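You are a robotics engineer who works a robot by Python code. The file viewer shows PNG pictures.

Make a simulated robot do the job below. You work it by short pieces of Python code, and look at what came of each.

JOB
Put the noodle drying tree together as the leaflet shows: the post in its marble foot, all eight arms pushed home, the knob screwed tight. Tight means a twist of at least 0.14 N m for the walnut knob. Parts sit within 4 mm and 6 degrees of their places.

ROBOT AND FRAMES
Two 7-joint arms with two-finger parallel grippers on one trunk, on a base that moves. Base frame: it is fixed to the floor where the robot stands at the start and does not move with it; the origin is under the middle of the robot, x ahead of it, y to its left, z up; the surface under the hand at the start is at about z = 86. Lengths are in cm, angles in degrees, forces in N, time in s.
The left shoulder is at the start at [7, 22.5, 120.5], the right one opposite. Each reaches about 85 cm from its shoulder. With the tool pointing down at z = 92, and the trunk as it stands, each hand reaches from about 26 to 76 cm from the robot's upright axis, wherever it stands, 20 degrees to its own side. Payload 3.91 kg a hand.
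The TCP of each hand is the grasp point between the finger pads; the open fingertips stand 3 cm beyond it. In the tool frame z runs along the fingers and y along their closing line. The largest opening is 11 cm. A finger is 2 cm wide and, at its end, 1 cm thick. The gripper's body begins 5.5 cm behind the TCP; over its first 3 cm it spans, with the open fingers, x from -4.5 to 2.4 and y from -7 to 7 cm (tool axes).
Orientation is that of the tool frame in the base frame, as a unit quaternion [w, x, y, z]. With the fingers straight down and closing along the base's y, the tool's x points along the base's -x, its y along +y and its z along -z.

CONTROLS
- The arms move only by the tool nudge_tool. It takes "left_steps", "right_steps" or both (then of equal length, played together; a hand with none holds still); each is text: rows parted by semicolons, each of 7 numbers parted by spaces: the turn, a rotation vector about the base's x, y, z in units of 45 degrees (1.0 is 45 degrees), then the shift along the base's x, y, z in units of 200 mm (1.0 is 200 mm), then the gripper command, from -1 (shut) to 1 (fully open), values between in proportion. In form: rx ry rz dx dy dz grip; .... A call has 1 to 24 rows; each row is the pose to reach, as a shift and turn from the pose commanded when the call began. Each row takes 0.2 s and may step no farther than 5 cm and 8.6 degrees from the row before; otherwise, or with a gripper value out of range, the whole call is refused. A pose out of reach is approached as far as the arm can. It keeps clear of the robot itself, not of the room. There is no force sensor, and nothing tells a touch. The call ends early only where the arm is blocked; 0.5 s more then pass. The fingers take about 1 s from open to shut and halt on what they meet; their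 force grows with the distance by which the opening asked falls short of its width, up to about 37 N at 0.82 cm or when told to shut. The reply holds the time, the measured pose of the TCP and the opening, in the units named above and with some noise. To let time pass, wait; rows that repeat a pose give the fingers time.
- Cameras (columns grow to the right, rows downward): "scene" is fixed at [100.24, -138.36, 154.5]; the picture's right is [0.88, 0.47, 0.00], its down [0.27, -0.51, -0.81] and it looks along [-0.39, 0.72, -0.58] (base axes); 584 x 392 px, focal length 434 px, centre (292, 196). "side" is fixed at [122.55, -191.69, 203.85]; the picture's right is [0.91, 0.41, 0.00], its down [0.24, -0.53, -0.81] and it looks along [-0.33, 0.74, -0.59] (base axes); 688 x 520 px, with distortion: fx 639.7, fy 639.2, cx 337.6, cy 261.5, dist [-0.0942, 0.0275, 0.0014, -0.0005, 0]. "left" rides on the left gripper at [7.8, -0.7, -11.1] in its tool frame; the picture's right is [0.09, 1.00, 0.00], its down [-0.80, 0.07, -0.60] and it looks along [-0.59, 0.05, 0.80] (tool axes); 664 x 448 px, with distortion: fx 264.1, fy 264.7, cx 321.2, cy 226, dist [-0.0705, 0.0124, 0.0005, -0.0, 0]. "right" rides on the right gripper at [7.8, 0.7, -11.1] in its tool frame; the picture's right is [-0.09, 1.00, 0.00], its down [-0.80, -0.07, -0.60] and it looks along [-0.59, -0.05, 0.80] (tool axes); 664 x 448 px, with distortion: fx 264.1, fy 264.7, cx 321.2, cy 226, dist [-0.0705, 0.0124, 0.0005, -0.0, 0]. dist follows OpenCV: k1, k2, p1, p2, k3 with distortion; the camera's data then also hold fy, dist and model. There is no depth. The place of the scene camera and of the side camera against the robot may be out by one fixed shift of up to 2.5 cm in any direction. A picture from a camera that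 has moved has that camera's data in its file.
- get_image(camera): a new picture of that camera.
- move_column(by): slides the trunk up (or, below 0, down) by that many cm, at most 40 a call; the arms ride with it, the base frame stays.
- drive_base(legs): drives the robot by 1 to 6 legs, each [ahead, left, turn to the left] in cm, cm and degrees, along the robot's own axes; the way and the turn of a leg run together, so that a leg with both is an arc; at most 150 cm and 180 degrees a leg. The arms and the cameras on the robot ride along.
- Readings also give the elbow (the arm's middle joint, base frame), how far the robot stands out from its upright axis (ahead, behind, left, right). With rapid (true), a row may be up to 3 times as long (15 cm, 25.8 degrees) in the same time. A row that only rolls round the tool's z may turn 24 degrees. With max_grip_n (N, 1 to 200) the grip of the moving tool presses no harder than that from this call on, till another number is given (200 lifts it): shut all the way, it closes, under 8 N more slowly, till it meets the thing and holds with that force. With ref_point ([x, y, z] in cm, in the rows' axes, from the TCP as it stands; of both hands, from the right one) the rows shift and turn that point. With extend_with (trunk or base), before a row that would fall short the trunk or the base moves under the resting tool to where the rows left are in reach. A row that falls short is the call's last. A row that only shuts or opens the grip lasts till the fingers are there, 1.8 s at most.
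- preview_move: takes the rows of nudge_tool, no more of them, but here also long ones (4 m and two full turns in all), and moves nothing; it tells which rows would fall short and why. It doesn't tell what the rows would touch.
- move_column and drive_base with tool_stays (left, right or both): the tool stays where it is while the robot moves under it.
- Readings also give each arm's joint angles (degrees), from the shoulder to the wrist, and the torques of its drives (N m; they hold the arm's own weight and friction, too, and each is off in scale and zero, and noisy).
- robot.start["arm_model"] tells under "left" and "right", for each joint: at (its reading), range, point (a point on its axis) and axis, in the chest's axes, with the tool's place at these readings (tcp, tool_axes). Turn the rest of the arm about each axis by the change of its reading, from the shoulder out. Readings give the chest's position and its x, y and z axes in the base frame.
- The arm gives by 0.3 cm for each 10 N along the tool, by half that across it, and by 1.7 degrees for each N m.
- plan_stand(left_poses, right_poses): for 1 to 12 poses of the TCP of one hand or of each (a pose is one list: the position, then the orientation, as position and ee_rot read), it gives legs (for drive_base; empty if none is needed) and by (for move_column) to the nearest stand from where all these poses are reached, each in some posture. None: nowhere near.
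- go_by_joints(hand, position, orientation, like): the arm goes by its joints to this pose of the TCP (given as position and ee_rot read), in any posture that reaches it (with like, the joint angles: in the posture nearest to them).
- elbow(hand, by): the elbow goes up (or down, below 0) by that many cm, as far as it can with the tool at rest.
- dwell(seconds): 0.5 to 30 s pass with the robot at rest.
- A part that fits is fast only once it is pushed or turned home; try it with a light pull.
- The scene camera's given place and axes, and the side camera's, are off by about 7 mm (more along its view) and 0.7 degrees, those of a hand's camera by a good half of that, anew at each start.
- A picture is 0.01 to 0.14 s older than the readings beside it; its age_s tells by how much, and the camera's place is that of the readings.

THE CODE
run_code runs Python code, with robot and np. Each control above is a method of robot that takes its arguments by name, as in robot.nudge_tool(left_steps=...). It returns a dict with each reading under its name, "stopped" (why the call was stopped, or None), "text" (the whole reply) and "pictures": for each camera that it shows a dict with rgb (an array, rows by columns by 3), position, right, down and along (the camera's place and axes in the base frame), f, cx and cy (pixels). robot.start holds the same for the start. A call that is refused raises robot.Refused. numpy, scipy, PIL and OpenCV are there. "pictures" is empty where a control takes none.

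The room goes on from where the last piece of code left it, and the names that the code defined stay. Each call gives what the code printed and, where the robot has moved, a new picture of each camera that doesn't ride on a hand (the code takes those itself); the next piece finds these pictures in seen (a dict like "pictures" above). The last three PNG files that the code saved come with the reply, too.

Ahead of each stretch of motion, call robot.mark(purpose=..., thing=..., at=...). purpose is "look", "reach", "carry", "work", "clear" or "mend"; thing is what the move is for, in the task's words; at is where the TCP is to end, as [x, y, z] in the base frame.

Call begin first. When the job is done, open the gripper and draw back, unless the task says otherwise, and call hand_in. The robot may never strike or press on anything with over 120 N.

Request:
begin()

```text
The code runs in /workdir/runs/start0.
t: 0.0
left_position: [37.53, 2.4, 112.08]
left_ee_rot: [-0.001, -0.001, 1.0, 0.0]
left_opening: 11.0
left_joint angles: [146.6, 16.9, -114.4, 114.4, -60.9, 46.3, -172.1]
left_joint torques: [12.88, 3.12, 2.99, -6.75, -0.04, -0.11, -0.01]
left_elbow: [23.55, 29.64, 144.74]
right_position: [45.98, -37.9, 115.19]
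right_ee_rot: [-0.001, 0.0, 1.0, 0.002]
right_opening: 11.02
right_joint angles: [-18.2, 138.7, 22.1, 95.7, -79.8, 44.8, 117.7]
right_joint torques: [12.14, 7.3, 6.1, -5.24, 0.0, 0.02, 0.04]
right_elbow: [15.97, -41.89, 142.03]
trunk travel left (down, up): [-70.0, 24.0]
robot x, y, heading: [-0.15, 0.08, 0.2]
stands out: [51.0, 26.5, 36.0, 49.8]
chest position: [0.48, -0.24, 120.44]
chest axes: [[1.0, 0.0, -0.0035], [0.0, 1.0, 0.0013], [0.0035, -0.0013, 1.0]]
at 0 s; pictures: scene, side
```

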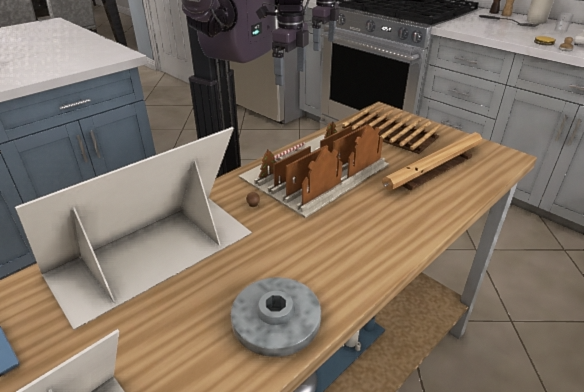

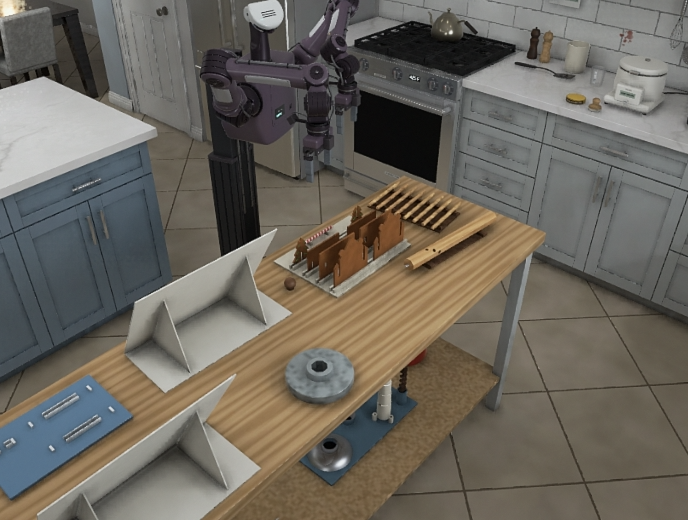

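```python
from PIL import Image
import cv2, json
print(robot.start.keys())
print(robot.start['arm_model'])
def save(p,name,scale=2,crop=None):
    im=Image.fromarray(np.asarray(p['rgb']).astype(np.uint8))
    if crop: im=im.crop(crop)
    im=im.resize((int(im.width*scale),int(im.height*scale)),Image.LANCZOS); im.save(name)
def grab(c):
    r=robot.get_image(camera=c); return r['pictures'][c]
P={c:grab(c) for c in ['left','right','scene','side']}
for c in P: print(c,{k:v for k,v in P[c].items() if k!='rgb'})
save(P['left'],'l.png');save(P['right'],'r.png');save(P['side'],'s.png',2)
```

```text
dict_keys(['stopped', 'text', 't', 'left_position', 'left_ee_rot', 'left_opening', 'left_joint angles', 'left_joint torques', 'left_elbow', 'right_position', 'right_ee_rot', 'right_opening', 'right_joint angles', 'right_joint torques', 'right_elbow', 'trunk travel left (down, up)', 'robot x, y, heading', 'stands out', 'chest position', 'chest axes', 'pictures', 'arm_model'])
{'left': {'at': [146.59, 16.89, -114.37, 114.39, -60.87, 46.32, -172.06], 'range': [[-66.0, 170.0], [-23.0, 147.0], [-147.0, 147.0], [2.0, 144.0], [-84.0, 84.0], [-115.0, 115.0], [-172.0, 172.0]], 'point': [[6.58, 15.66, 0.02], [6.58, 22.66, 0.01], [11.3, 25.29, 7.21], [23.29, 29.67, 24.01], [31.2, 3.42, 15.96], [36.6, 2.66, 10.82], [36.64, 2.66, 5.32]], 'axis': [[0.0, -1.0, 0.0013], [-0.8367, 0.0007, 0.5477], [-0.5241, -0.2917, -0.8002], [0.6965, 0.3939, -0.5997], [-0.6797, 0.0943, -0.7274], [0.1382, 0.9904, -0.0007], [-0.006, 0.0016, 1.0]], 'slides': [False, False, False, False, False, False, False], 'tcp': [36.72, 2.63, -8.18], 'tool_axes': [[-1.0, -0.0001, -0.006], [0.0, 1.0, -0.0016], [0.006, -0.0016, -1.0]]}, 'right': {'at': [-18.16, 138.67, 22.09, 95.73, -79.76, 44.75, 117.74], 'range': [[-66.0, 170.0],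 [-23.0, 147.0], [-147.0, 147.0], [2.0, 144.0], [-84.0, 84.0], [-115.0, 115.0], [-172.0, 172.0]], 'point': [[6.58, -15.34, 0.06], [6.58, -22.34, 0.07], [8.67, -28.27, 6.51], [15.45, -41.56, 21.43], [42.61, -32.93, 19.39], [45.1, -37.61, 14.08], [45.13, -37.62, 8.58]], 'axis': [[0.0, -1.0, 0.0013], [-0.9512, 0.0004, 0.3084], [0.2316, -0.6594, 0.7152], [-0.169, 0.6968, 0.6971], [0.3261, -0.6279, 0.7067], [0.8852, 0.4651, 0.0047], [0.0059, -0.0011, -1.0]], 'slides': [False, False, False, False, False, False, False], 'tcp': [45.21, -37.63, -4.92], 'tool_axes': [[-1.0, 0.0003, -0.0059], [0.0003, 1.0, -0.0011], [0.0059, -0.0011, -1.0]]}}
left {'position': array([ 29.61,   1.58, 123.08]), 'right': array([-0.0887,  0.996 ,  0.0011]), 'down': array([0.8013, 0.0707, 0.594 ]), 'along': array([ 0.5916,  0.0535, -0.8045]), 'f': 264.1, 'cx': 321.2, 'cy': 226.0, 'fy': 264.7, 'dist': array([-0.0705,  0.0124,  0.0005, -0.    ,  0.    ]), 'model': 'radial', 'age_s': 0.118}
right {'position': array([ 38.12, -37.25, 126.34]), 'right': array([8.760e-02, 9.962e-01, 7.000e-04]), 'down': array([ 0.8019, -0.071 ,  0.5932]), 'along': array([ 0.591 , -0.0514, -0.8051]), 'f': 264.1, 'cx': 321.2, 'cy': 226.0, 'fy': 264.7, 'dist': array([-0.0705,  0.0124,  0.0005, -0.    ,  0.    ]), 'model': 'radial', 'age_s': 0.108}
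scene {'position': array([ 100.24, -138.36,  154.5 ]), 'right': array([0.8812, 0.4727, 0.    ]), 'down': array([ 0.2739, -0.5107, -0.815 ]), 'along': array([-0.3852,  0.7182, -0.5795]), 'f': 433.5, 'cx': 292.0, 'cy': 196.0, 'age_s': 0.103}
side {'position': array([ 122.55, -191.69,  203.85]), 'right': array([0.9122, 0.4097, 0.    ]), 'down': array([ 0.2403, -0.5349, -0.81  ]), 'along': array([-0.3319,  0.7389, -0.5864]), 'f': 639.7, 'cx': 337.6, 'cy': 261.5, 'fy': 639.2, 'dist': array([-0.0942,  0.0275,  0.0014, -0.0005,  0.    ]), 'model': 'radial', 'age_s': 0.126}
at 0 s; pictures: l.png, r.png, s.png
```

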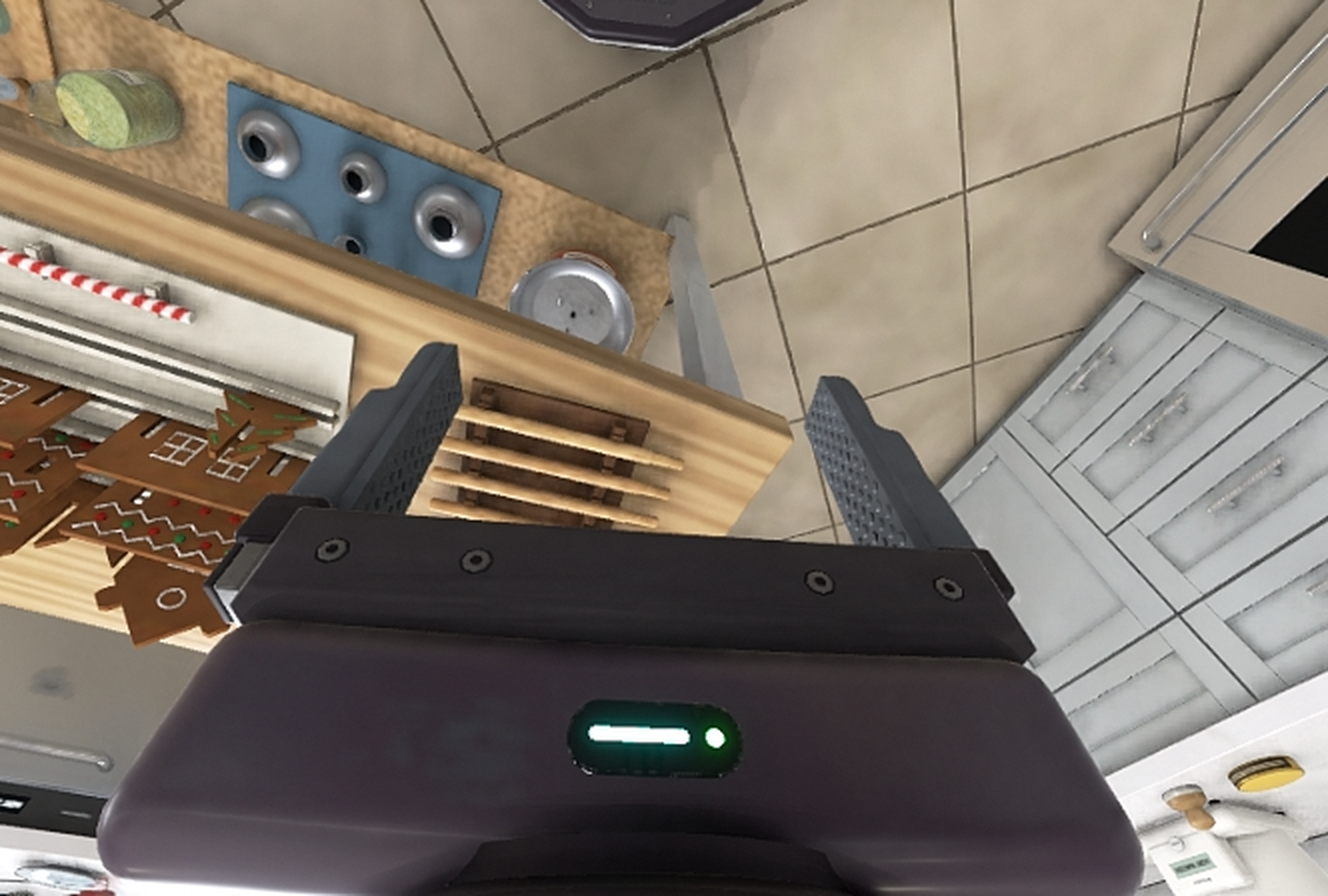

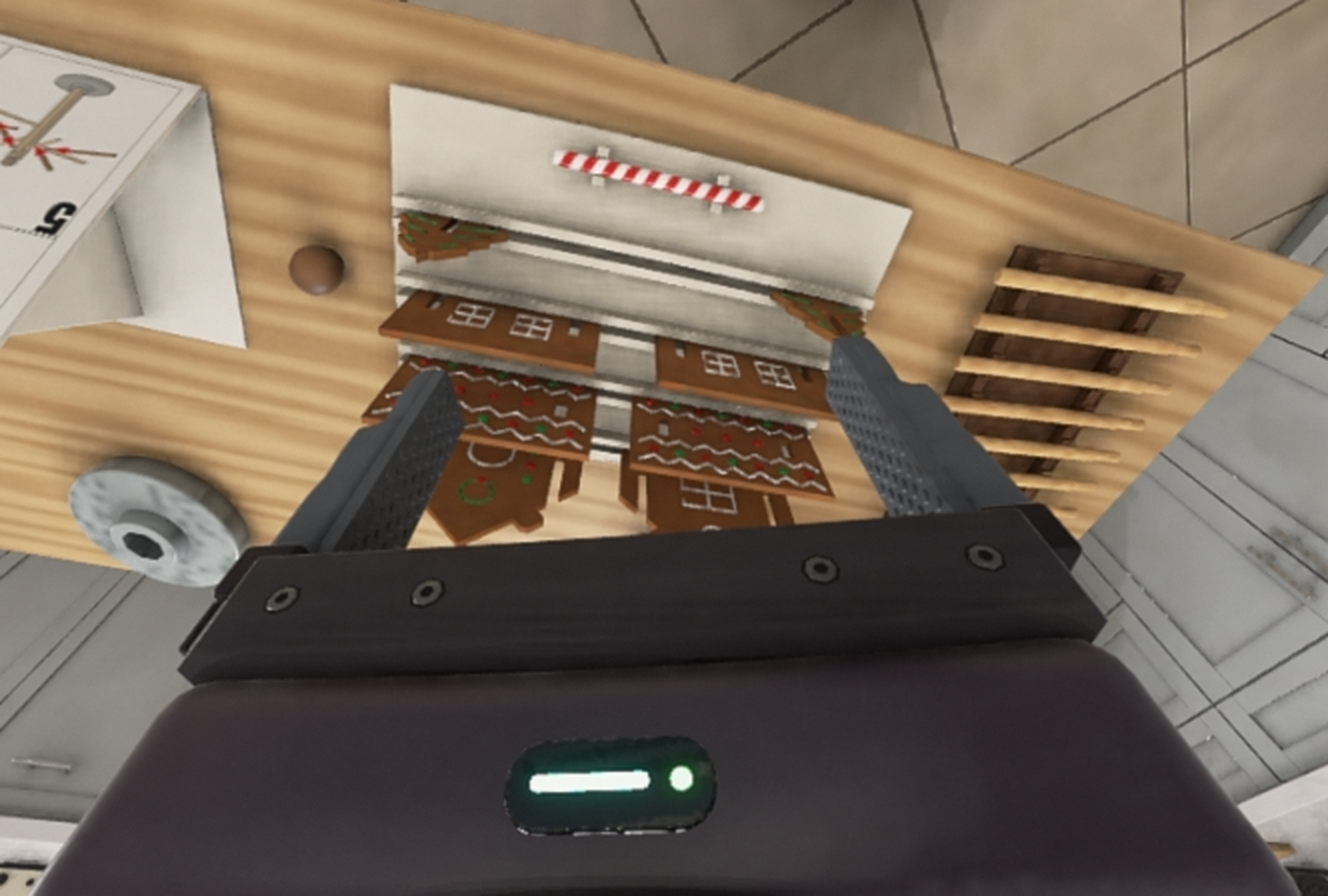

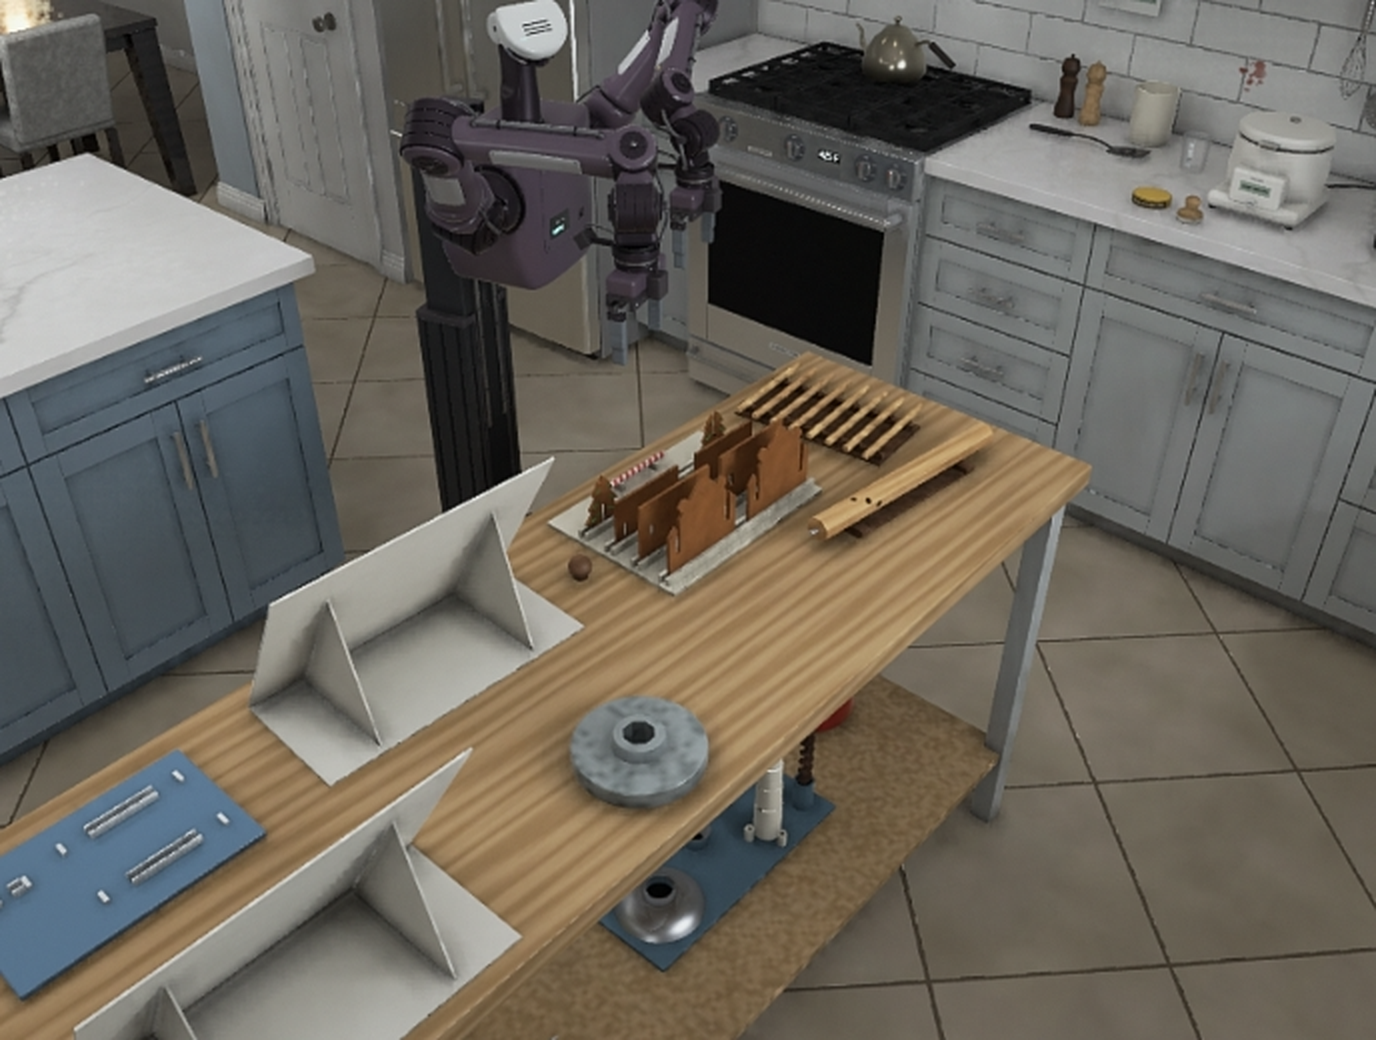

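```python
from scipy.spatial.transform import Rotation as Rot
def K_(p): return np.array([[p['f'],0,p['cx']],[0,p.get('fy',p['f']),p['cy']],[0,0,1.]])
def D_(p): return np.asarray(p.get('dist',np.zeros(5)),float)
def Rc(p):
    M=np.array([p['right'],p['down'],p['along']],float).T
    U,S,V=np.linalg.svd(M); return U@V
def ray(p,u,v):
    n=cv2.undistortPointsIter(np.array([[[u,v]]],float),K_(p),D_(p),None,None,(cv2.TERM_CRITERIA_COUNT|cv2.TERM_CRITERIA_EPS,100,1e-9))[0,0]
    d=Rc(p)@np.array([n[0],n[1],1]); return np.array(p['position'],float),d/np.linalg.norm(d)
def onz(p,u,v,z):
    o,d=ray(p,u,v); return o+d*(z-o[2])/d[2]
def proj(p,X):
    X=np.atleast_2d(np.asarray(X,float)); Xc=(X-p['position'])@Rc(p)
    return cv2.projectPoints(Xc,np.zeros(3),np.zeros(3),K_(p),D_(p))[0][:,0]
def tri(obs):
    A=np.zeros((3,3));b=np.zeros(3);rs=[]
    for p,u,v in obs:
        o,d=ray(p,u,v);M=np.eye(3)-np.outer(d,d);A+=M;b+=M@o;rs.append((o,M))
    X=np.linalg.solve(A,b); return X,[round(float(np.linalg.norm(M@(X-o))),2) for o,M in rs]
np.set_printoptions(precision=2,suppress=True)
S=P['side'];C=P['scene'];Rr=P['right'];Ll=P['left']
for n,u,v,z in [('table corner near-left',807,353,86),('table corner far-left',1090,466,86),('knob',580,567,87.5),('foot hole',638,733,91),('foot c',638,745,89),('post stud',815,532,89),('post end',987,432,89),('leaf corner',582,626,86),('leaf c2',331,785,86),('leaf c3',251,708,86),('tray',549,524,86),('tray',673,595,86),('tray',822,490,86),('rack',736,412,86),('rack',881,463,86),('rack',918,428,86),('edge far',420,1038,86),('edge near',0,830,86),('leaf2',520,937,86)]:
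    print(n,onz(S,u/2,v/2,z))
print('R')
for n,u,v,z in [('table corner',1320,270,86),('knob',317,269,87.5),('foot hole',143,543,91),('leaf corner',247,347,86),('tray',390,85,86),('tray',911,209,86),('rack',1017,246,86),('rack',1184,273,86)]:
    print(n,onz(Rr,u/2,v/2,z))
print(tri([(Rr,317/2,269/2),(S,290,283.5),(C,253,199)]))
print(tri([(Rr,143/2,543/2),(S,319,366.5),(C,275,302)]))
print(tri([(Rr,1320/2,270/2),(Ll,793/2,420/2),(S,807/2,353/2)]))
save(S,'s1.png',6,(350,160,560,300));save(C,'c1.png',6,(310,90,510,210));save(C,'c2.png',6,(210,170,350,370))
```

```text
table corner near-left [56.11 18.39 86.  ]
table corner far-left [113.15   0.67  86.  ]
knob [ 48.39 -61.    87.5 ]
foot hole [ 72.55 -91.51  91.  ]
foot c [ 72.55 -91.6   89.  ]
post stud [ 77.86 -40.4   89.  ]
post end [95.3  -0.86 89.  ]
leaf corner [ 54.01 -71.27  86.  ]
leaf c2 [  39.71 -110.88   86.  ]
leaf c3 [  21.79 -104.19   86.  ]
tray [ 37.88 -51.55  86.  ]
tray [ 62.9  -59.66  86.  ]
tray [ 73.93 -24.99  86.  ]
rack [51.89 -7.85 86.  ]
rack [ 80.41 -13.23  86.  ]
rack [83.12  0.35 86.  ]
edge far [  68.83 -135.64   86.  ]
edge near [   7.42 -134.09   86.  ]
leaf2 [  72.01 -120.55   86.  ]
R
table corner [54.16 17.08 86.  ]
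knob [ 47.57 -62.49  87.5 ]
foot hole [ 71.   -91.26  91.  ]
leaf corner [ 53.61 -72.62  86.  ]
tray [ 36.9  -53.54  86.  ]
tray [ 47.64 -18.46  86.  ]
rack [50.81 -9.61 86.  ]
rack [53.72  5.29 86.  ]
(array([ 47.94, -61.9 ,  88.02]), [0.56, 0.84, 0.28])
(array([ 71.69, -91.43,  90.76]), [0.5, 0.75, 0.3])
(array([54.75, 18.24, 84.81]), [0.32, 1.71, 1.63])
at 0 s; pictures: s1.png, c1.png, c2.png
```

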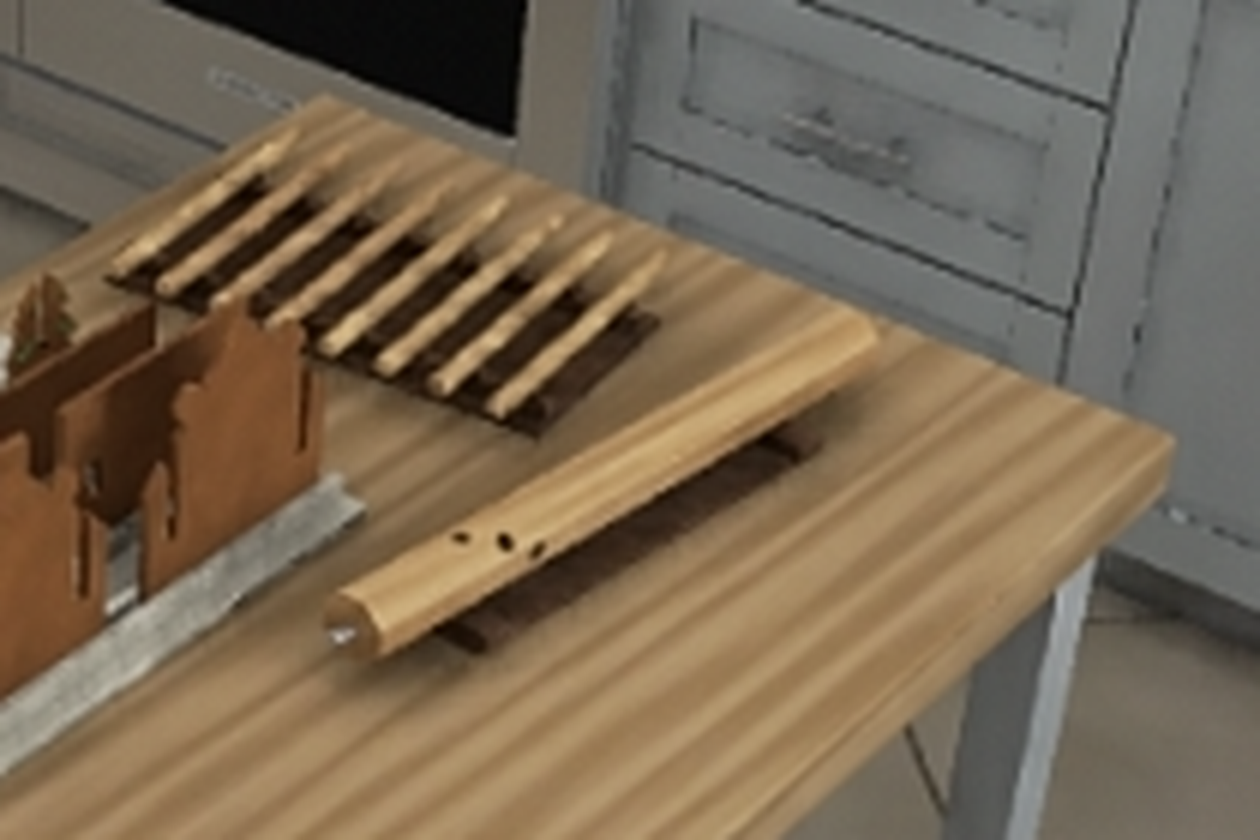

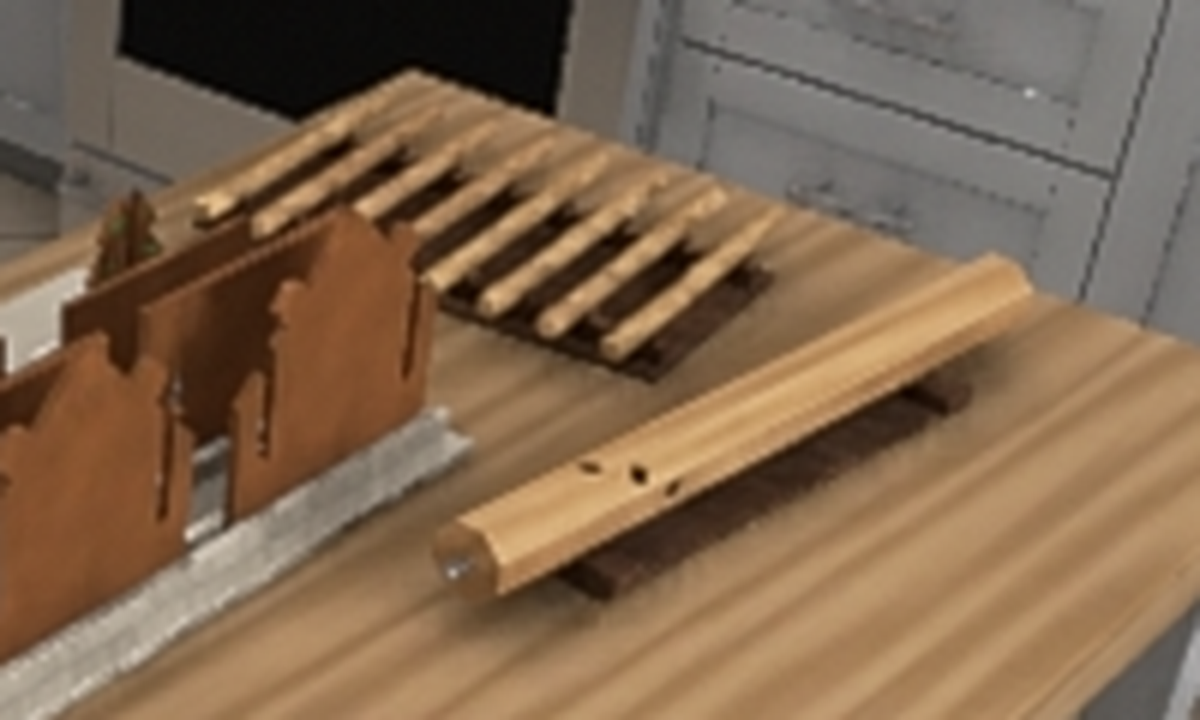

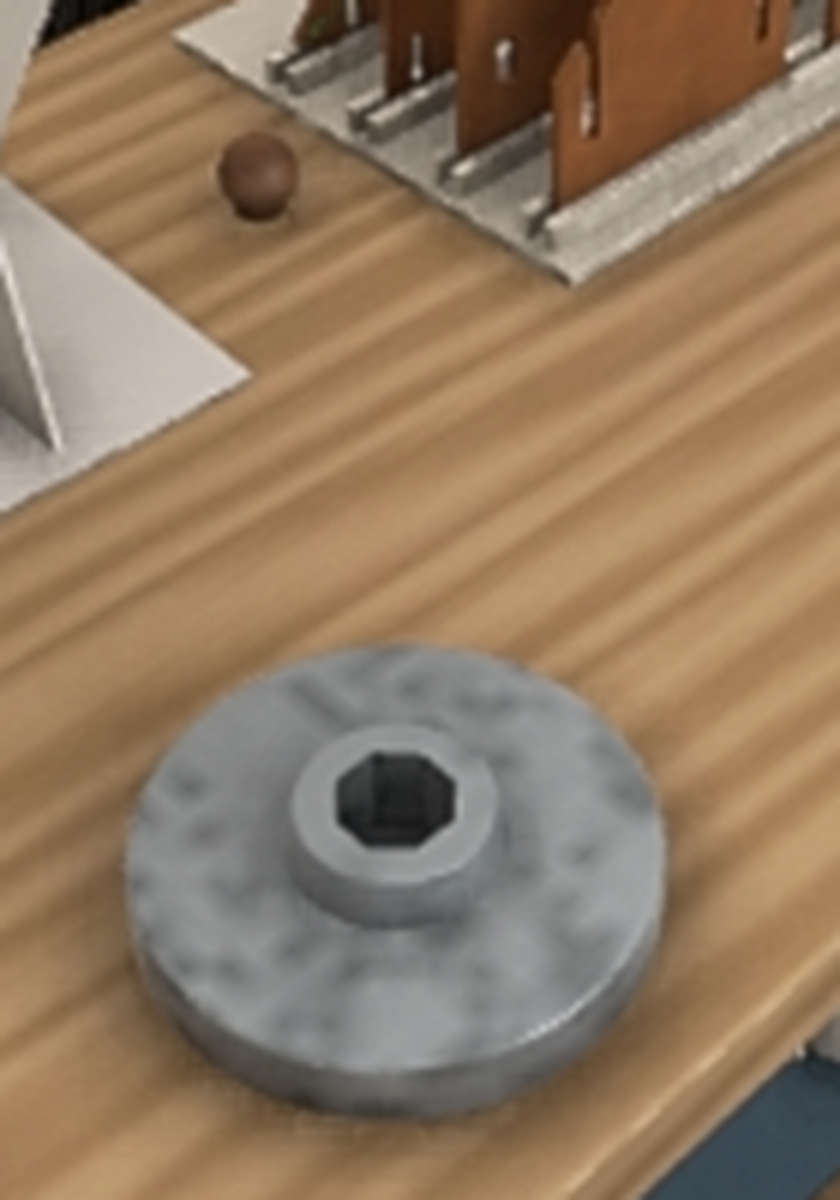

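```python
ang=np.arctan2(18.39+134.09,56.11-7.42)
uu=np.array([np.cos(ang),np.sin(ang),0]);nn=np.array([uu[1],-uu[0],0]);zz=np.array([0,0,1.])
print(np.degrees(ang))
def T(X): X=np.asarray(X);return np.array([X@nn,X@uu,X[2]])
def W(n,u,z): return n*nn+u*uu+z*zz
print('edge R',[T(onz(Rr,u/2,v/2,86)) for u,v in [(410,2),(735,82),(1010,165),(1320,270)]])
print('edge L',[T(onz(Ll,u/2,v/2,86)) for u,v in [(2,150),(400,285),(790,420)]])
for z in [0,15,20,25,30]:
    print(z,'shelf L',[T(onz(Ll,u/2,v/2,z)) for u,v in [(170,8),(480,148),(668,235)]],'base',[onz(Ll,u/2,v/2,z) for u,v in [(583,40),(675,51),(700,42),(755,8),(545,5)]])
print('shelf far',[T(onz(S,997/2,765/2,z)) for z in [15,20,25,30]], T(onz(S,990/2,822/2,0)))
print('leaflet top', [T(tri([(S,553/2,457/2),(C,233,128)])[0]),T(tri([(S,271/2,603/2),(C,17,207)])[0])], T(tri([(S,470/2,748/2),(C,118,330)])[0]))
def cS(x,y): return (350+(x+.5)/6-.5,160+(y+.5)/6-.5)
def cC(x,y): return (310+(x+.5)/6-.5,90+(y+.5)/6-.5)
for n,a,b in [('stud',(338,634),(452,569)),('h1',(461,537),(590,467)),('h2',(505,541),(639,474)),('h3',(537,550),(672,488)),('ginger',(237,296),(345,207)),('arm8',(495,408),(612,348)),('arm1',(120,268),(205,207)),('tip8',(662,252),(785,208)),('bot',(878,335),(1033,290))]:
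    X,r=tri([(S,*cS(*a)),(C,*cC(*b))]);print(n,T(X),r, 'z=90:',T(onz(S,*cS(*a),90)),T(onz(C,*cC(*b),90)))
save(Rr,'r1.png',6,(0,10,130,180));save(Rr,'r2.png',6,(460,110,640,270));save(Ll,'l1.png',7,(200,175,360,275))
```

```text
72.29064798549875
edge R [array([ 46.75, -38.49,  86.  ]), array([ 46.62, -18.  ,  86.  ]), array([46.5 ,  2.43, 86.  ]), array([46.4 , 32.75, 86.  ])]
edge L [array([ 46.49, -27.21,  86.  ]), array([45.95, -0.72, 86.  ]), array([45.08, 31.3 , 86.  ])]
0 shelf L [array([ 49.96, -76.8 ,   0.  ]), array([ 52.29, -15.61,   0.  ]), array([53.53, 27.73,  0.  ])] base [array([24.85, -9.98,  0.  ]), array([25.09,  7.55,  0.  ]), array([23.21, 12.09,  0.  ]), array([16.94, 21.46,  0.  ]), array([ 19.97, -17.15,   0.  ])]
15 shelf L [array([ 47.25, -66.16,  15.  ]), array([ 49.29, -12.42,  15.  ]), array([50.38, 25.63, 15.  ])] base [array([25.43, -8.58, 15.  ]), array([25.64,  6.82, 15.  ]), array([23.99, 10.81, 15.  ]), array([18.48, 19.04, 15.  ]), array([ 21.15, -14.87,  15.  ])]
20 shelf L [array([ 46.35, -62.62,  20.  ]), array([ 48.3 , -11.36,  20.  ]), array([49.33, 24.93, 20.  ])] base [array([25.63, -8.11, 20.  ]), array([25.83,  6.58, 20.  ]), array([24.25, 10.38, 20.  ]), array([19.  , 18.23, 20.  ]), array([ 21.54, -14.11,  20.  ])]
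25 shelf L [array([ 45.45, -59.07,  25.  ]), array([ 47.3, -10.3,  25. ]), array([48.29, 24.23, 25.  ])] base [array([25.82, -7.64, 25.  ]), array([26.01,  6.34, 25.  ]), array([24.51,  9.96, 25.  ]), array([19.51, 17.42, 25.  ]), array([ 21.93, -13.35,  25.  ])]
30 shelf L [array([ 44.54, -55.52,  30.  ]), array([46.3 , -9.24, 30.  ]), array([47.24, 23.54, 30.  ])] base [array([26.01, -7.17, 30.  ]), array([26.19,  6.09, 30.  ]), array([24.77,  9.53, 30.  ]), array([20.03, 16.62, 30.  ]), array([ 22.32, -12.58,  30.  ])]
shelf far [array([104.4,  30.3,  15. ]), array([106.27,  25.65,  20.  ]), array([108.14,  21.  ,  25.  ]), array([110.01,  16.35,  30.  ])] [106.02  29.23   0.  ]
leaflet top [array([ 71.71, -53.91, 114.73]), array([ 69.29, -94.47, 114.27])] [102.22 -93.91 114.31]
stud [81.12 -8.4  83.52] [0.39, 0.39] z=90: [ 86.65 -15.95  90.  ] [ 85.83 -16.69  90.  ]
h1 [83.61 -1.24 87.33] [0.45, 0.45] z=90: [86.27 -4.79 90.  ] [85.21 -4.93 90.  ]
h2 [85.16  0.78 86.74] [0.43, 0.43] z=90: [88.19 -3.55 90.  ] [87.17 -3.81 90.  ]
h3 [85.73  3.3  85.09] [0.4, 0.4] z=90: [89.9  -3.11 90.  ] [88.92 -3.77 90.  ]
ginger [68.77 -2.72 96.78] [0.52, 0.52] z=90: [62.62  6.44 90.  ] [60.06  8.77 90.  ]
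arm8 [76.03 12.9  85.46] [0.5, 0.5] z=90: [80.43  6.62 90.  ] [79.48  5.66 90.  ]
arm1 [54.    5.2  89.02] [0.78, 0.78] z=90: [55.65  4.37 90.  ] [54.62  3.16 90.  ]
tip8 [75.02 31.69 87.11] [0.4, 0.4] z=90: [78.   27.07 90.  ] [77.21 26.3  90.  ]
bot [89.88 31.89 87.34] [0.31, 0.31] z=90: [92.2  27.55 90.  ] [91.4  26.98 90.  ]
at 0 s; pictures: r1.png, r2.png, l1.png
```

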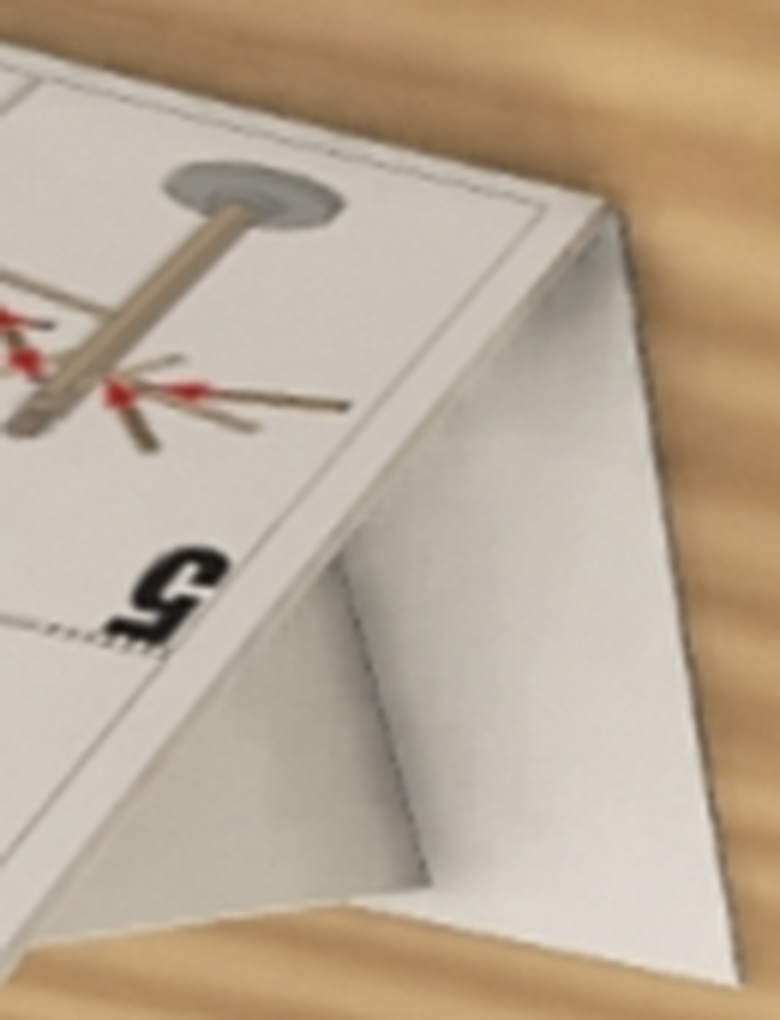

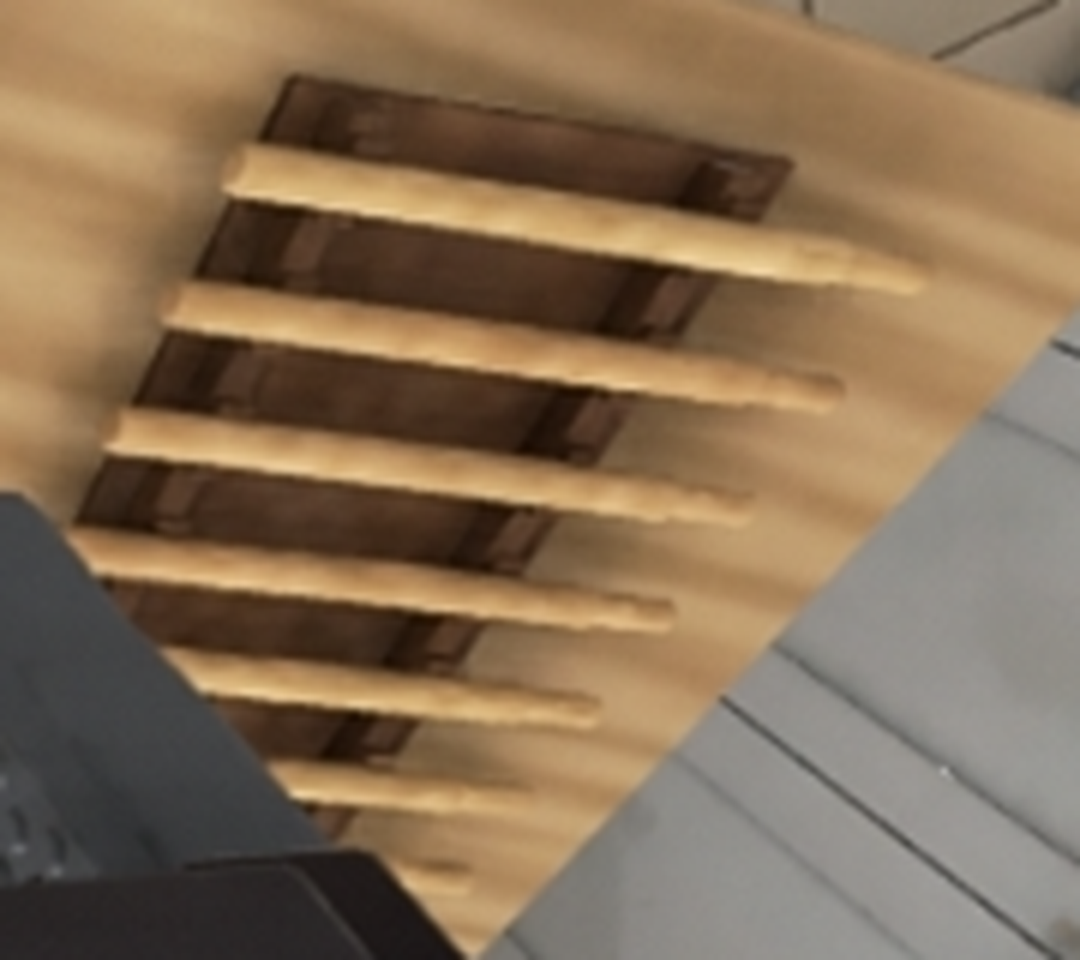

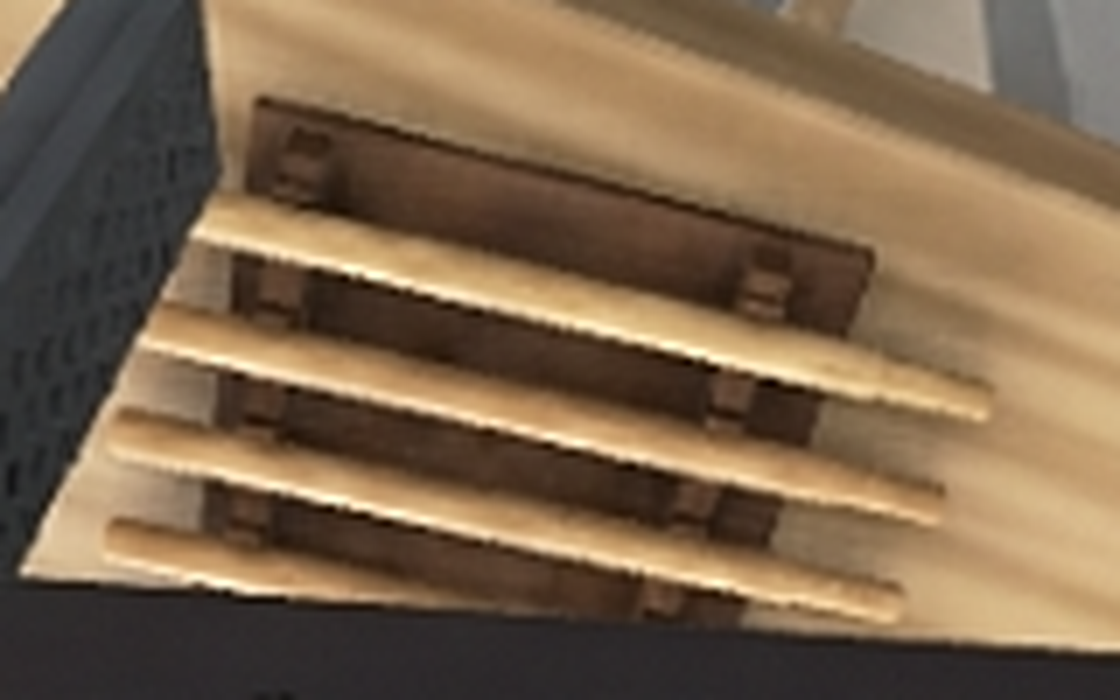

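```python
print('cabinet floor',[T(onz(S,u/2,v/2,0)) for u,v in [(1075,528),(1376,645),(690,392),(600,358)]])
print('counter edge',[T(onz(S,u/2,v/2,91)) for u,v in [(925,160),(1095,213),(1376,305)]])
print('oven handle',[T(onz(S,u/2,v/2,78)) for u,v in [(730,170),(895,220)]])
print('L cab floor',[T(onz(Ll,u/2,v/2,0)) for u,v in [(945,485),(1140,275)]],'door handle',T(onz(Ll,1150/2,240/2,70)))
print('island',[T(onz(S,u/2,v/2,91)) for u,v in [(313,258),(0,380)]])
print('floor seen',[T(onz(S,u/2,v/2,0)) for u,v in [(1375,1039),(1375,800),(900,1039)]],[T(onz(C,u,v,0)) for u,v in [(583,391),(583,250)]])
AM=robot.start['arm_model']
def fk(h,q,full=False):
    m=AM[h];R=np.eye(3);t=np.zeros(3);pts=[];axs=[]
    for i in range(7):
        a=np.array(m['axis'][i]);a=a/np.linalg.norm(a);p=np.array(m['point'][i])
        pts.append(R@p+t);axs.append(R@a)
        Ri=Rot.from_rotvec(a*np.radians(q[i]-m['at'][i])).as_matrix()
        t=t+R@(p-Ri@p);R=R@Ri
    X=R@np.array(m['tcp'])+t;Rt=R@Rot.from_matrix(np.array(m['tool_axes']).T).as_matrix()
    return (X,Rt,np.array(pts),np.array(axs)) if full else (X,Rt)
def ik(h,X,R,q0,it=60,cen=0.0):
    rg=np.array(AM[h]['range']);q=np.clip(np.array(q0,float),rg[:,0],rg[:,1]);mid=rg.mean(1);hw=(rg[:,1]-rg[:,0])/2
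    for k in range(it):
        x,r,pts,axs=fk(h,q,True)
        e=np.r_[X-x,20*Rot.from_matrix(R@r.T).as_rotvec()]
        if np.linalg.norm(e)<0.02 and (cen==0 or k>it-15): break
        J=np.vstack([np.cross(axs,x-pts).T,20*axs.T])
        act=np.ones(7,bool)
        for _ in range(3):
            Ja=J*act;Ji=Ja.T@np.linalg.inv(Ja@Ja.T+1.0*np.eye(6));dq=Ji@e
            if cen and k<it-15: dq+=(np.diag(act*1.)-Ji@Ja)@(-cen*((q-mid)/hw)**5)
            bad=((q<=rg[:,0]+1e-6)&(dq<0))|((q>=rg[:,1]-1e-6)&(dq>0))
            if not (bad&act).any(): break
            act&=~bad
        dq=np.degrees(dq);dq*=min(1,20/max(abs(dq).max(),1e-9));q=np.clip(q+dq,rg[:,0],rg[:,1])
    x,r=fk(h,q);err=np.linalg.norm(np.r_[X-x,20*Rot.from_matrix(R@r.T).as_rotvec()])
    return q,err,np.minimum(q-rg[:,0],rg[:,1]-q).min()
for h in ['left','right']:
    x,r,pts,axs=fk(h,robot.start[h+'_joint angles'],True);print(x,pts)
    print(h,'zero',fk(h,np.zeros(7),True))
```

```text
cabinet floor [array([ 69.72, 135.46,   0.  ]), array([149.64, 141.6 ,   0.  ]), array([-56.83, 120.16,   0.  ]), array([-93.91, 117.13,   0.  ])]
counter edge [array([ 13.37, 129.41,  91.  ]), array([ 61.42, 127.23,  91.  ]), array([126.9 , 123.75,  91.  ])]
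oven handle [array([-40.44, 117.44,  78.  ]), array([ 12.99, 118.54,  78.  ])]
L cab floor [array([ 86.74, 137.65,   0.  ]), array([ 14.56, 137.47,   0.  ])] door handle [19.08 63.06 70.  ]
island [array([-51.62,  -8.91,  91.  ]), array([-51.4 , -78.61,  91.  ])]
floor seen [array([185.51,  30.81,   0.  ]), array([166.2 ,  89.23,  -0.  ]), array([120.21, -24.78,   0.  ])] [array([148.82,  40.41,   0.  ]), array([122.47, 125.32,   0.  ])]
[36.73  2.66 -8.19] [[ 6.58 15.66  0.02]
 [ 6.58 22.66  0.01]
 [11.3  25.29  7.21]
 [23.29 29.68 24.01]
 [31.21  3.43 15.95]
 [36.61  2.68 10.81]
 [36.65  2.68  5.31]]
left zero (array([  6.87,  22.56, -84.99]), array([[-1., -0.,  0.],
       [-0.,  1., -0.],
       [-0., -0., -1.]]), array([[  6.58,  15.66,   0.02],
       [  6.58,  22.66,   0.01],
       [  6.61,  22.65,  -8.99],
       [  8.68,  22.63, -29.99],
       [  6.79,  22.6 , -58.5 ],
       [  6.81,  22.59, -65.99],
       [  6.82,  22.58, -71.49]]), array([[ 0., -1.,  0.],
       [ 1., -0.,  0.],
       [-0.,  0.,  1.],
       [ 0., -1.,  0.],
       [ 1.,  0.,  0.],
       [ 0., -1.,  0.],
       [-0.,  0.,  1.]]))
[ 45.2  -37.62  -4.92] [[  6.58 -15.34   0.06]
 [  6.58 -22.34   0.07]
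 [  8.68 -28.27   6.51]
 [ 15.47 -41.55  21.43]
 [ 42.63 -32.92  19.38]
 [ 45.11 -37.61  14.08]
 [ 45.14 -37.61   8.58]]
right zero (array([  6.88, -22.46, -84.94]), array([[-1., -0.,  0.],
       [-0.,  1., -0.],
       [-0., -0., -1.]]), array([[  6.58, -15.34,   0.06],
       [  6.58, -22.34,   0.07],
       [  6.61, -22.36,  -8.93],
       [  8.68, -22.38, -29.93],
       [  6.79, -22.42, -58.44],
       [  6.81, -22.44, -65.94],
       [  6.83, -22.44, -71.44]]), array([[ 0., -1.,  0.],
       [-1., -0., -0.],
       [ 0., -0., -1.],
       [ 0., -1.,  0.],
       [-1., -0., -0.],
       [ 0., -1.,  0.],
       [ 0., -0., -1.]]))
at 0 s; pictures: none, as the robot has not moved
```

```python
def hd(a): a=np.radians(a); return np.cos(a)*uu+np.sin(a)*nn   # azimuth from +u toward +n
def ori(a,t,up=True):
    h=hd(a);t=np.radians(t);z=np.sin(t)*h-np.cos(t)*zz;x=(np.cos(t)*h+np.sin(t)*zz)*(1 if up else -1)
    return np.array([x,np.cross(z,x),z]).T
def chest(n,u,a,z):
    f=hd(a);R=np.array([f,np.cross(zz,f),zz]).T;return W(n,u,z)+0.5*f,R
rng=np.random.default_rng(0)
def best_ik(h,X,R,ch,N=6,seeds=None):
    o,Rc_=ch;Xl=Rc_.T@(X-o);Rl=Rc_.T@R;rg=np.array(AM[h]['range']);out=[]
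    sd=seeds or [[20,30,0,80,0,0,0],[40,70,-40,80,0,0,90],[40,70,-40,80,0,0,-90],[0,110,0,80,-50,30,0],[60,20,0,60,0,-60,150],[60,20,0,60,0,-60,-150]]
    for s in sd[:N]:
        q,e,m=ik(h,Xl,Rl,s,45,0.3);out.append((e>0.3,-m if e<=0.3 else e,q,e,m))
    out.sort(key=lambda t:t[:2]);return out[0][2:]
F=W(95.7,-65.4,0)
def tasks():
    L=[('post pick','right',W(88.5,5,90),ori(186,-20))]
    L+=[('post ins','right',F+110*zz,ori(190,70))]
    L+=[('arm%d'%n,'right',W(n,16,89.5),ori(5,35)) for n in (53.5,79)]
    L+=[('ins%d'%a,'right',F+10*hd(a)+122*zz,ori(a+180,35)) for a in (-45,0,45)]
    L+=[('hold%d'%a,'left',F+104*zz,ori(a+180,90)) for a in (45,90,135)]
    return L
import time;t0=time.time()
for (u,a,z) in [(-10,225,115),(-20,225,115),(-10,240,115),(-25,240,115)]:
    ch=chest(135,u,a,z);print('stand',u,a,z,'sh R',T(ch[0]+ch[1]@[6.6,-22.4,0]),'sh L',T(ch[0]+ch[1]@[6.6,22.6,0]))
    for n,h,X,R in tasks():
        q,e,m=best_ik(h,X,R,ch);print('  ',n,q.round(),round(e,1),round(m))
print(time.time()-t0)
rs=[robot.get_image(camera='right') for i in range(8)]
for k in ['right_position','right_ee_rot','robot x, y, heading','chest position','right_joint angles','right_joint torques','t']:
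    A=np.array([r[k] for r in rs]);print(k,np.round(A.mean(0),4).tolist(),np.round(A.std(0),4).tolist())
print([r['pictures']['right']['position'] for r in rs])
```

```text
stand -10 225 115 sh R [114.14   0.82 115.  ] sh L [145.96 -31.   115.  ]
   post pick [ -0. 130. -24. 136. -67.  13. -91.] 0.0 8
   post ins [ 79.  17. -68.  84. -34. -34. -91.] 0.0 40
   arm53 [ 98.  35. 124.  38.  34.  62. 125.] 0.0 23
   arm79 [-16. 131. -29. 113. -67.  10.  70.] 0.0 16
   ins-45 [ 122.   -3. -139.   26.   -6.   88.  -74.] 0.0 8
   ins0 [ 131.   12. -102.   68.  -65.   29.  -65.] 0.0 19
   ins45 [ 143.  -17. -116.   54.  -74.   33.  -18.] 0.0 6
   hold45 [  68.   40.  -90.  102.   40.  -55. -125.] 0.0 42
   hold90 [  53.   52.  -59.   95.   -5.    7. -112.] 0.0 49
   hold135 [ 80.  34. -97.  49.  23.  74. -82.] 0.0 41
stand -20 225 115 sh R [114.14  -9.18 115.  ] sh L [145.96 -41.   115.  ]
   post pick [  22.  134.  -55.  135.  -64.    7. -112.] 0.0 9
   post ins [ 70.  31. -57. 107. -43. -40. -87.] 0.0 37
   arm53 [  37.   58.    8.   35.   11.  -94. -101.] 0.0 21
   arm79 [ 84.   8.  93. 109.  57.   7. 113.] 0.0 27
   ins-45 [ 135.   15. -127.   57.  -52.   74. -112.] 0.0 20
   ins0 [136.  31. -99.  93. -67.  27. -60.] 0.0 17
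   ins45 [ 151.    3. -109.   87.  -74.   27.   -6.] 0.0 10
   hold45 [  9. -11. -33. 111.  38. -26. 155.] 0.0 12
   hold90 [  28.   37.  -31.  110.  -20.  -10. -129.] 0.0 34
   hold135 [  73.   43.  -79.   78.  -14.   55. -111.] 0.0 60
stand -10 240 115 sh R [117.65   5.85 115.  ] sh L [140.15 -33.12 115.  ]
   post pick [-32. 135.  15. 127. -68.  17. -88.] 0.0 12
   post ins [ 87.  -5. -77.  66. -29. -23. -91.] 0.0 18
   arm53 [ 71.  33. -25.  16.  -0. -93. -80.] 0.0 14
   arm79 [-41. 139.   5. 105. -73.  15.  70.] 0.0 8
   ins-45 [ 121.  -15. -131.   22.    0.   86.  -70.] 4.8 8
   ins0 [ 131.  -12. -105.   47.  -58.   42.  -69.] 0.0 11
   ins45 [ 138.  -23. -101.   49.  -76.   27.  -27.] 5.3 0
   hold45 [  57.   62.  -83.  115.   52.  -56. -133.] 0.0 29
   hold90 [   8.   46.    4.  106.  -29.    2. -127.] 0.0 38
   hold135 [  65.   62.  -66.   68.  -27.   68. -121.] 0.0 47
stand -25 240 115 sh R [117.65  -9.15 115.  ] sh L [140.15 -48.12 115.  ]
   post pick [  -1.  129.  -28.  127.  -64.    9. -114.] 0.0 17
   post ins [ 73.  20. -64. 104. -41. -34. -89.] 0.0 40
   arm53 [ 92.  35. 143.  22.  -1.  68.  88.] 1.8 4
   arm79 [ 84.  -4.  91. 101.  59.  10. 117.] 0.0 19
   ins-45 [ 133.    3. -125.   53.  -37.   80. -105.] 0.0 22
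   ins0 [134.  21. -94.  89. -63.  31. -63.] 0.0 21
   ins45 [ 151.   -2. -100.   86.  -71.   27.   -9.] 0.0 13
   hold45 [  1.  -5. -33. 125.  54. -23. 147.] 0.0 18
   hold90 [  -1.   39.   -5.  128.  -19.  -17. -133.] 0.0 16
   hold135 [  31.   57.  -26.   99.  -39.   40. -125.] 0.0 45
8.47152328491211
Traceback (most recent call last):
  File "code5", line 31, in <module>
    A=np.array([r[k] for r in rs]);print(k,np.round(A.mean(0),4).tolist(),np.round(A.std(0),4).tolist())
                ~^^^
KeyError: 'right_position'
at 0 s; pictures: none, as the robot has not moved
```

```python
print(rs[0].keys(),rs[0]['text'])
print([np.round(r['pictures']['right']['position'],2).tolist() for r in rs]); print([r['pictures']['right']['along'].tolist() for r in rs[:3]])
def q2R(q): return Rot.from_quat([q[1],q[2],q[3],q[0]]).as_matrix()
def R2q(R): q=Rot.from_matrix(R).as_quat();return [float(q[3]),float(q[0]),float(q[1]),float(q[2])]
last=robot.start
CMD={h:[np.array(last[h+'_position'],float),q2R(last[h+'_ee_rot']),1.0] for h in ['left','right']}
def gv(w): return w/11*2-1
def mkpath(start,wps,v=4.6,w=8.0,blend=0.35,n=None,ramp=True):
    # wps: list of (X,R,g); corner-rounded path, eased at both ends
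    Pn=[start]+[list(p) for p in wps];xs=[];rs_=[];gs=[];ds=0.02
    for a,b in zip(Pn[:-1],Pn[1:]):
        rv=Rot.from_matrix(b[1]@a[1].T).as_rotvec();L=max(np.linalg.norm(b[0]-a[0])/v,np.degrees(np.linalg.norm(rv))/w,0.05)
        m=max(2,int(L/ds));s=np.arange(1,m+1)/m
        xs.append(a[0]+np.outer(s,b[0]-a[0]));rs_.append((Rot.from_rotvec(np.outer(s,rv))*Rot.from_matrix(a[1])).as_quat());gs.append(a[2]+s*(b[2]-a[2]))
    X=np.vstack([start[0]]+xs);Q=np.vstack([Rot.from_matrix(start[1]).as_quat()]+rs_);G=np.r_[start[2],np.concatenate(gs)]
    for i in range(1,len(Q)):
        if Q[i]@Q[i-1]<0: Q[i]*=-1
    k=max(1,int((blend*2 if blend else 0)/ds));k2=int(1.0/ds) if ramp else 1
    Y=np.c_[X,Q,G]
    for kk in (k,k2):
        if kk>1:
            Y=np.vstack([np.repeat(Y[:1],kk-1,0),Y,np.repeat(Y[-1:],kk-1,0)]);cs=np.vstack([np.zeros(8),np.cumsum(Y,0)]);Y=(cs[kk:]-cs[:-kk])/kk
    nn_=n or max(1,int(np.ceil((len(Y)-1)*ds-0.25)))
    idx=np.round(np.arange(1,nn_+1)/nn_*(len(Y)-1)).astype(int)
    return [(Y[i,:3].copy(),Rot.from_quat(Y[i,3:7]).as_matrix(),float(np.clip(Y[i,7],-1,1))) for i in idx]
def rows(start,path):
    out=[]
    for X,R,g in path:
        rv=np.degrees(Rot.from_matrix(R@start[1].T).as_rotvec())/45
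        out.append(' '.join('%.5f'%x for x in [*rv,*((X-start[0])/20),g]))
    return '; '.join(out)
def show(r):
    print('t',r['t'],'stopped',r['stopped'])
    for h in ['left','right']:
        X=np.array(r[h+'_position']);R=q2R(r[h+'_ee_rot'])
        print(' ',h,'T',T(X),'err',T(X-CMD[h][0]),'rot err',T(np.degrees(Rot.from_matrix(R@CMD[h][1].T).as_rotvec())),'open',r[h+'_opening'],'q',np.round(r[h+'_joint angles']).astype(int).tolist(),'elbow',T(r[h+'_elbow']).round())
LOG=[]
def play(left=None,right=None,quiet=False,**kw):
    global last
    ps={h:list(p) for h,p in (('left',left),('right',right)) if p}
    N=max(len(p) for p in ps.values())
    for h in ps: ps[h]+= [ps[h][-1]]*(N-len(ps[h]))
    nch=int(np.ceil(N/24));sz=int(np.ceil(N/nch))
    for i in range(0,N,sz):
        r=robot.nudge_tool(**{h+'_steps':rows(CMD[h],p[i:i+sz]) for h,p in ps.items()},**kw);last=r;LOG.append(r)
        for h,p in ps.items(): CMD[h]=list(p[i:i+sz][-1])
        if r['stopped'] or 'short' in r['text']:
            print('!!',r['text']);break
    if not quiet: show(r)
    return r
def prev(h,path,start=None):
    st=start or CMD[h];p=path if len(path)<=24 else [path[int(round(i))] for i in np.linspace(0,len(path)-1,24)]
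    r=robot.preview_move(**{h+'_steps':rows(st,p)});print(r['text']);return r
pl=mkpath(CMD['right'],[(W(44,-67,118),ori(96,38,False),1)]);print(len(pl));prev('right',pl);
```

```text
dict_keys(['stopped', 'text', 'taken', 'pictures']) taken
[[38.12, -37.25, 126.34], [38.12, -37.25, 126.34], [38.12, -37.25, 126.34], [38.12, -37.25, 126.34], [38.12, -37.25, 126.34], [38.12, -37.25, 126.34], [38.12, -37.25, 126.34], [38.12, -37.25, 126.34]]
[[0.591, -0.0514, -0.8051], [0.591, -0.0514, -0.8051], [0.591, -0.0514, -0.8051]]
12
every row is in reach
at 0 s; pictures: scene, side
```

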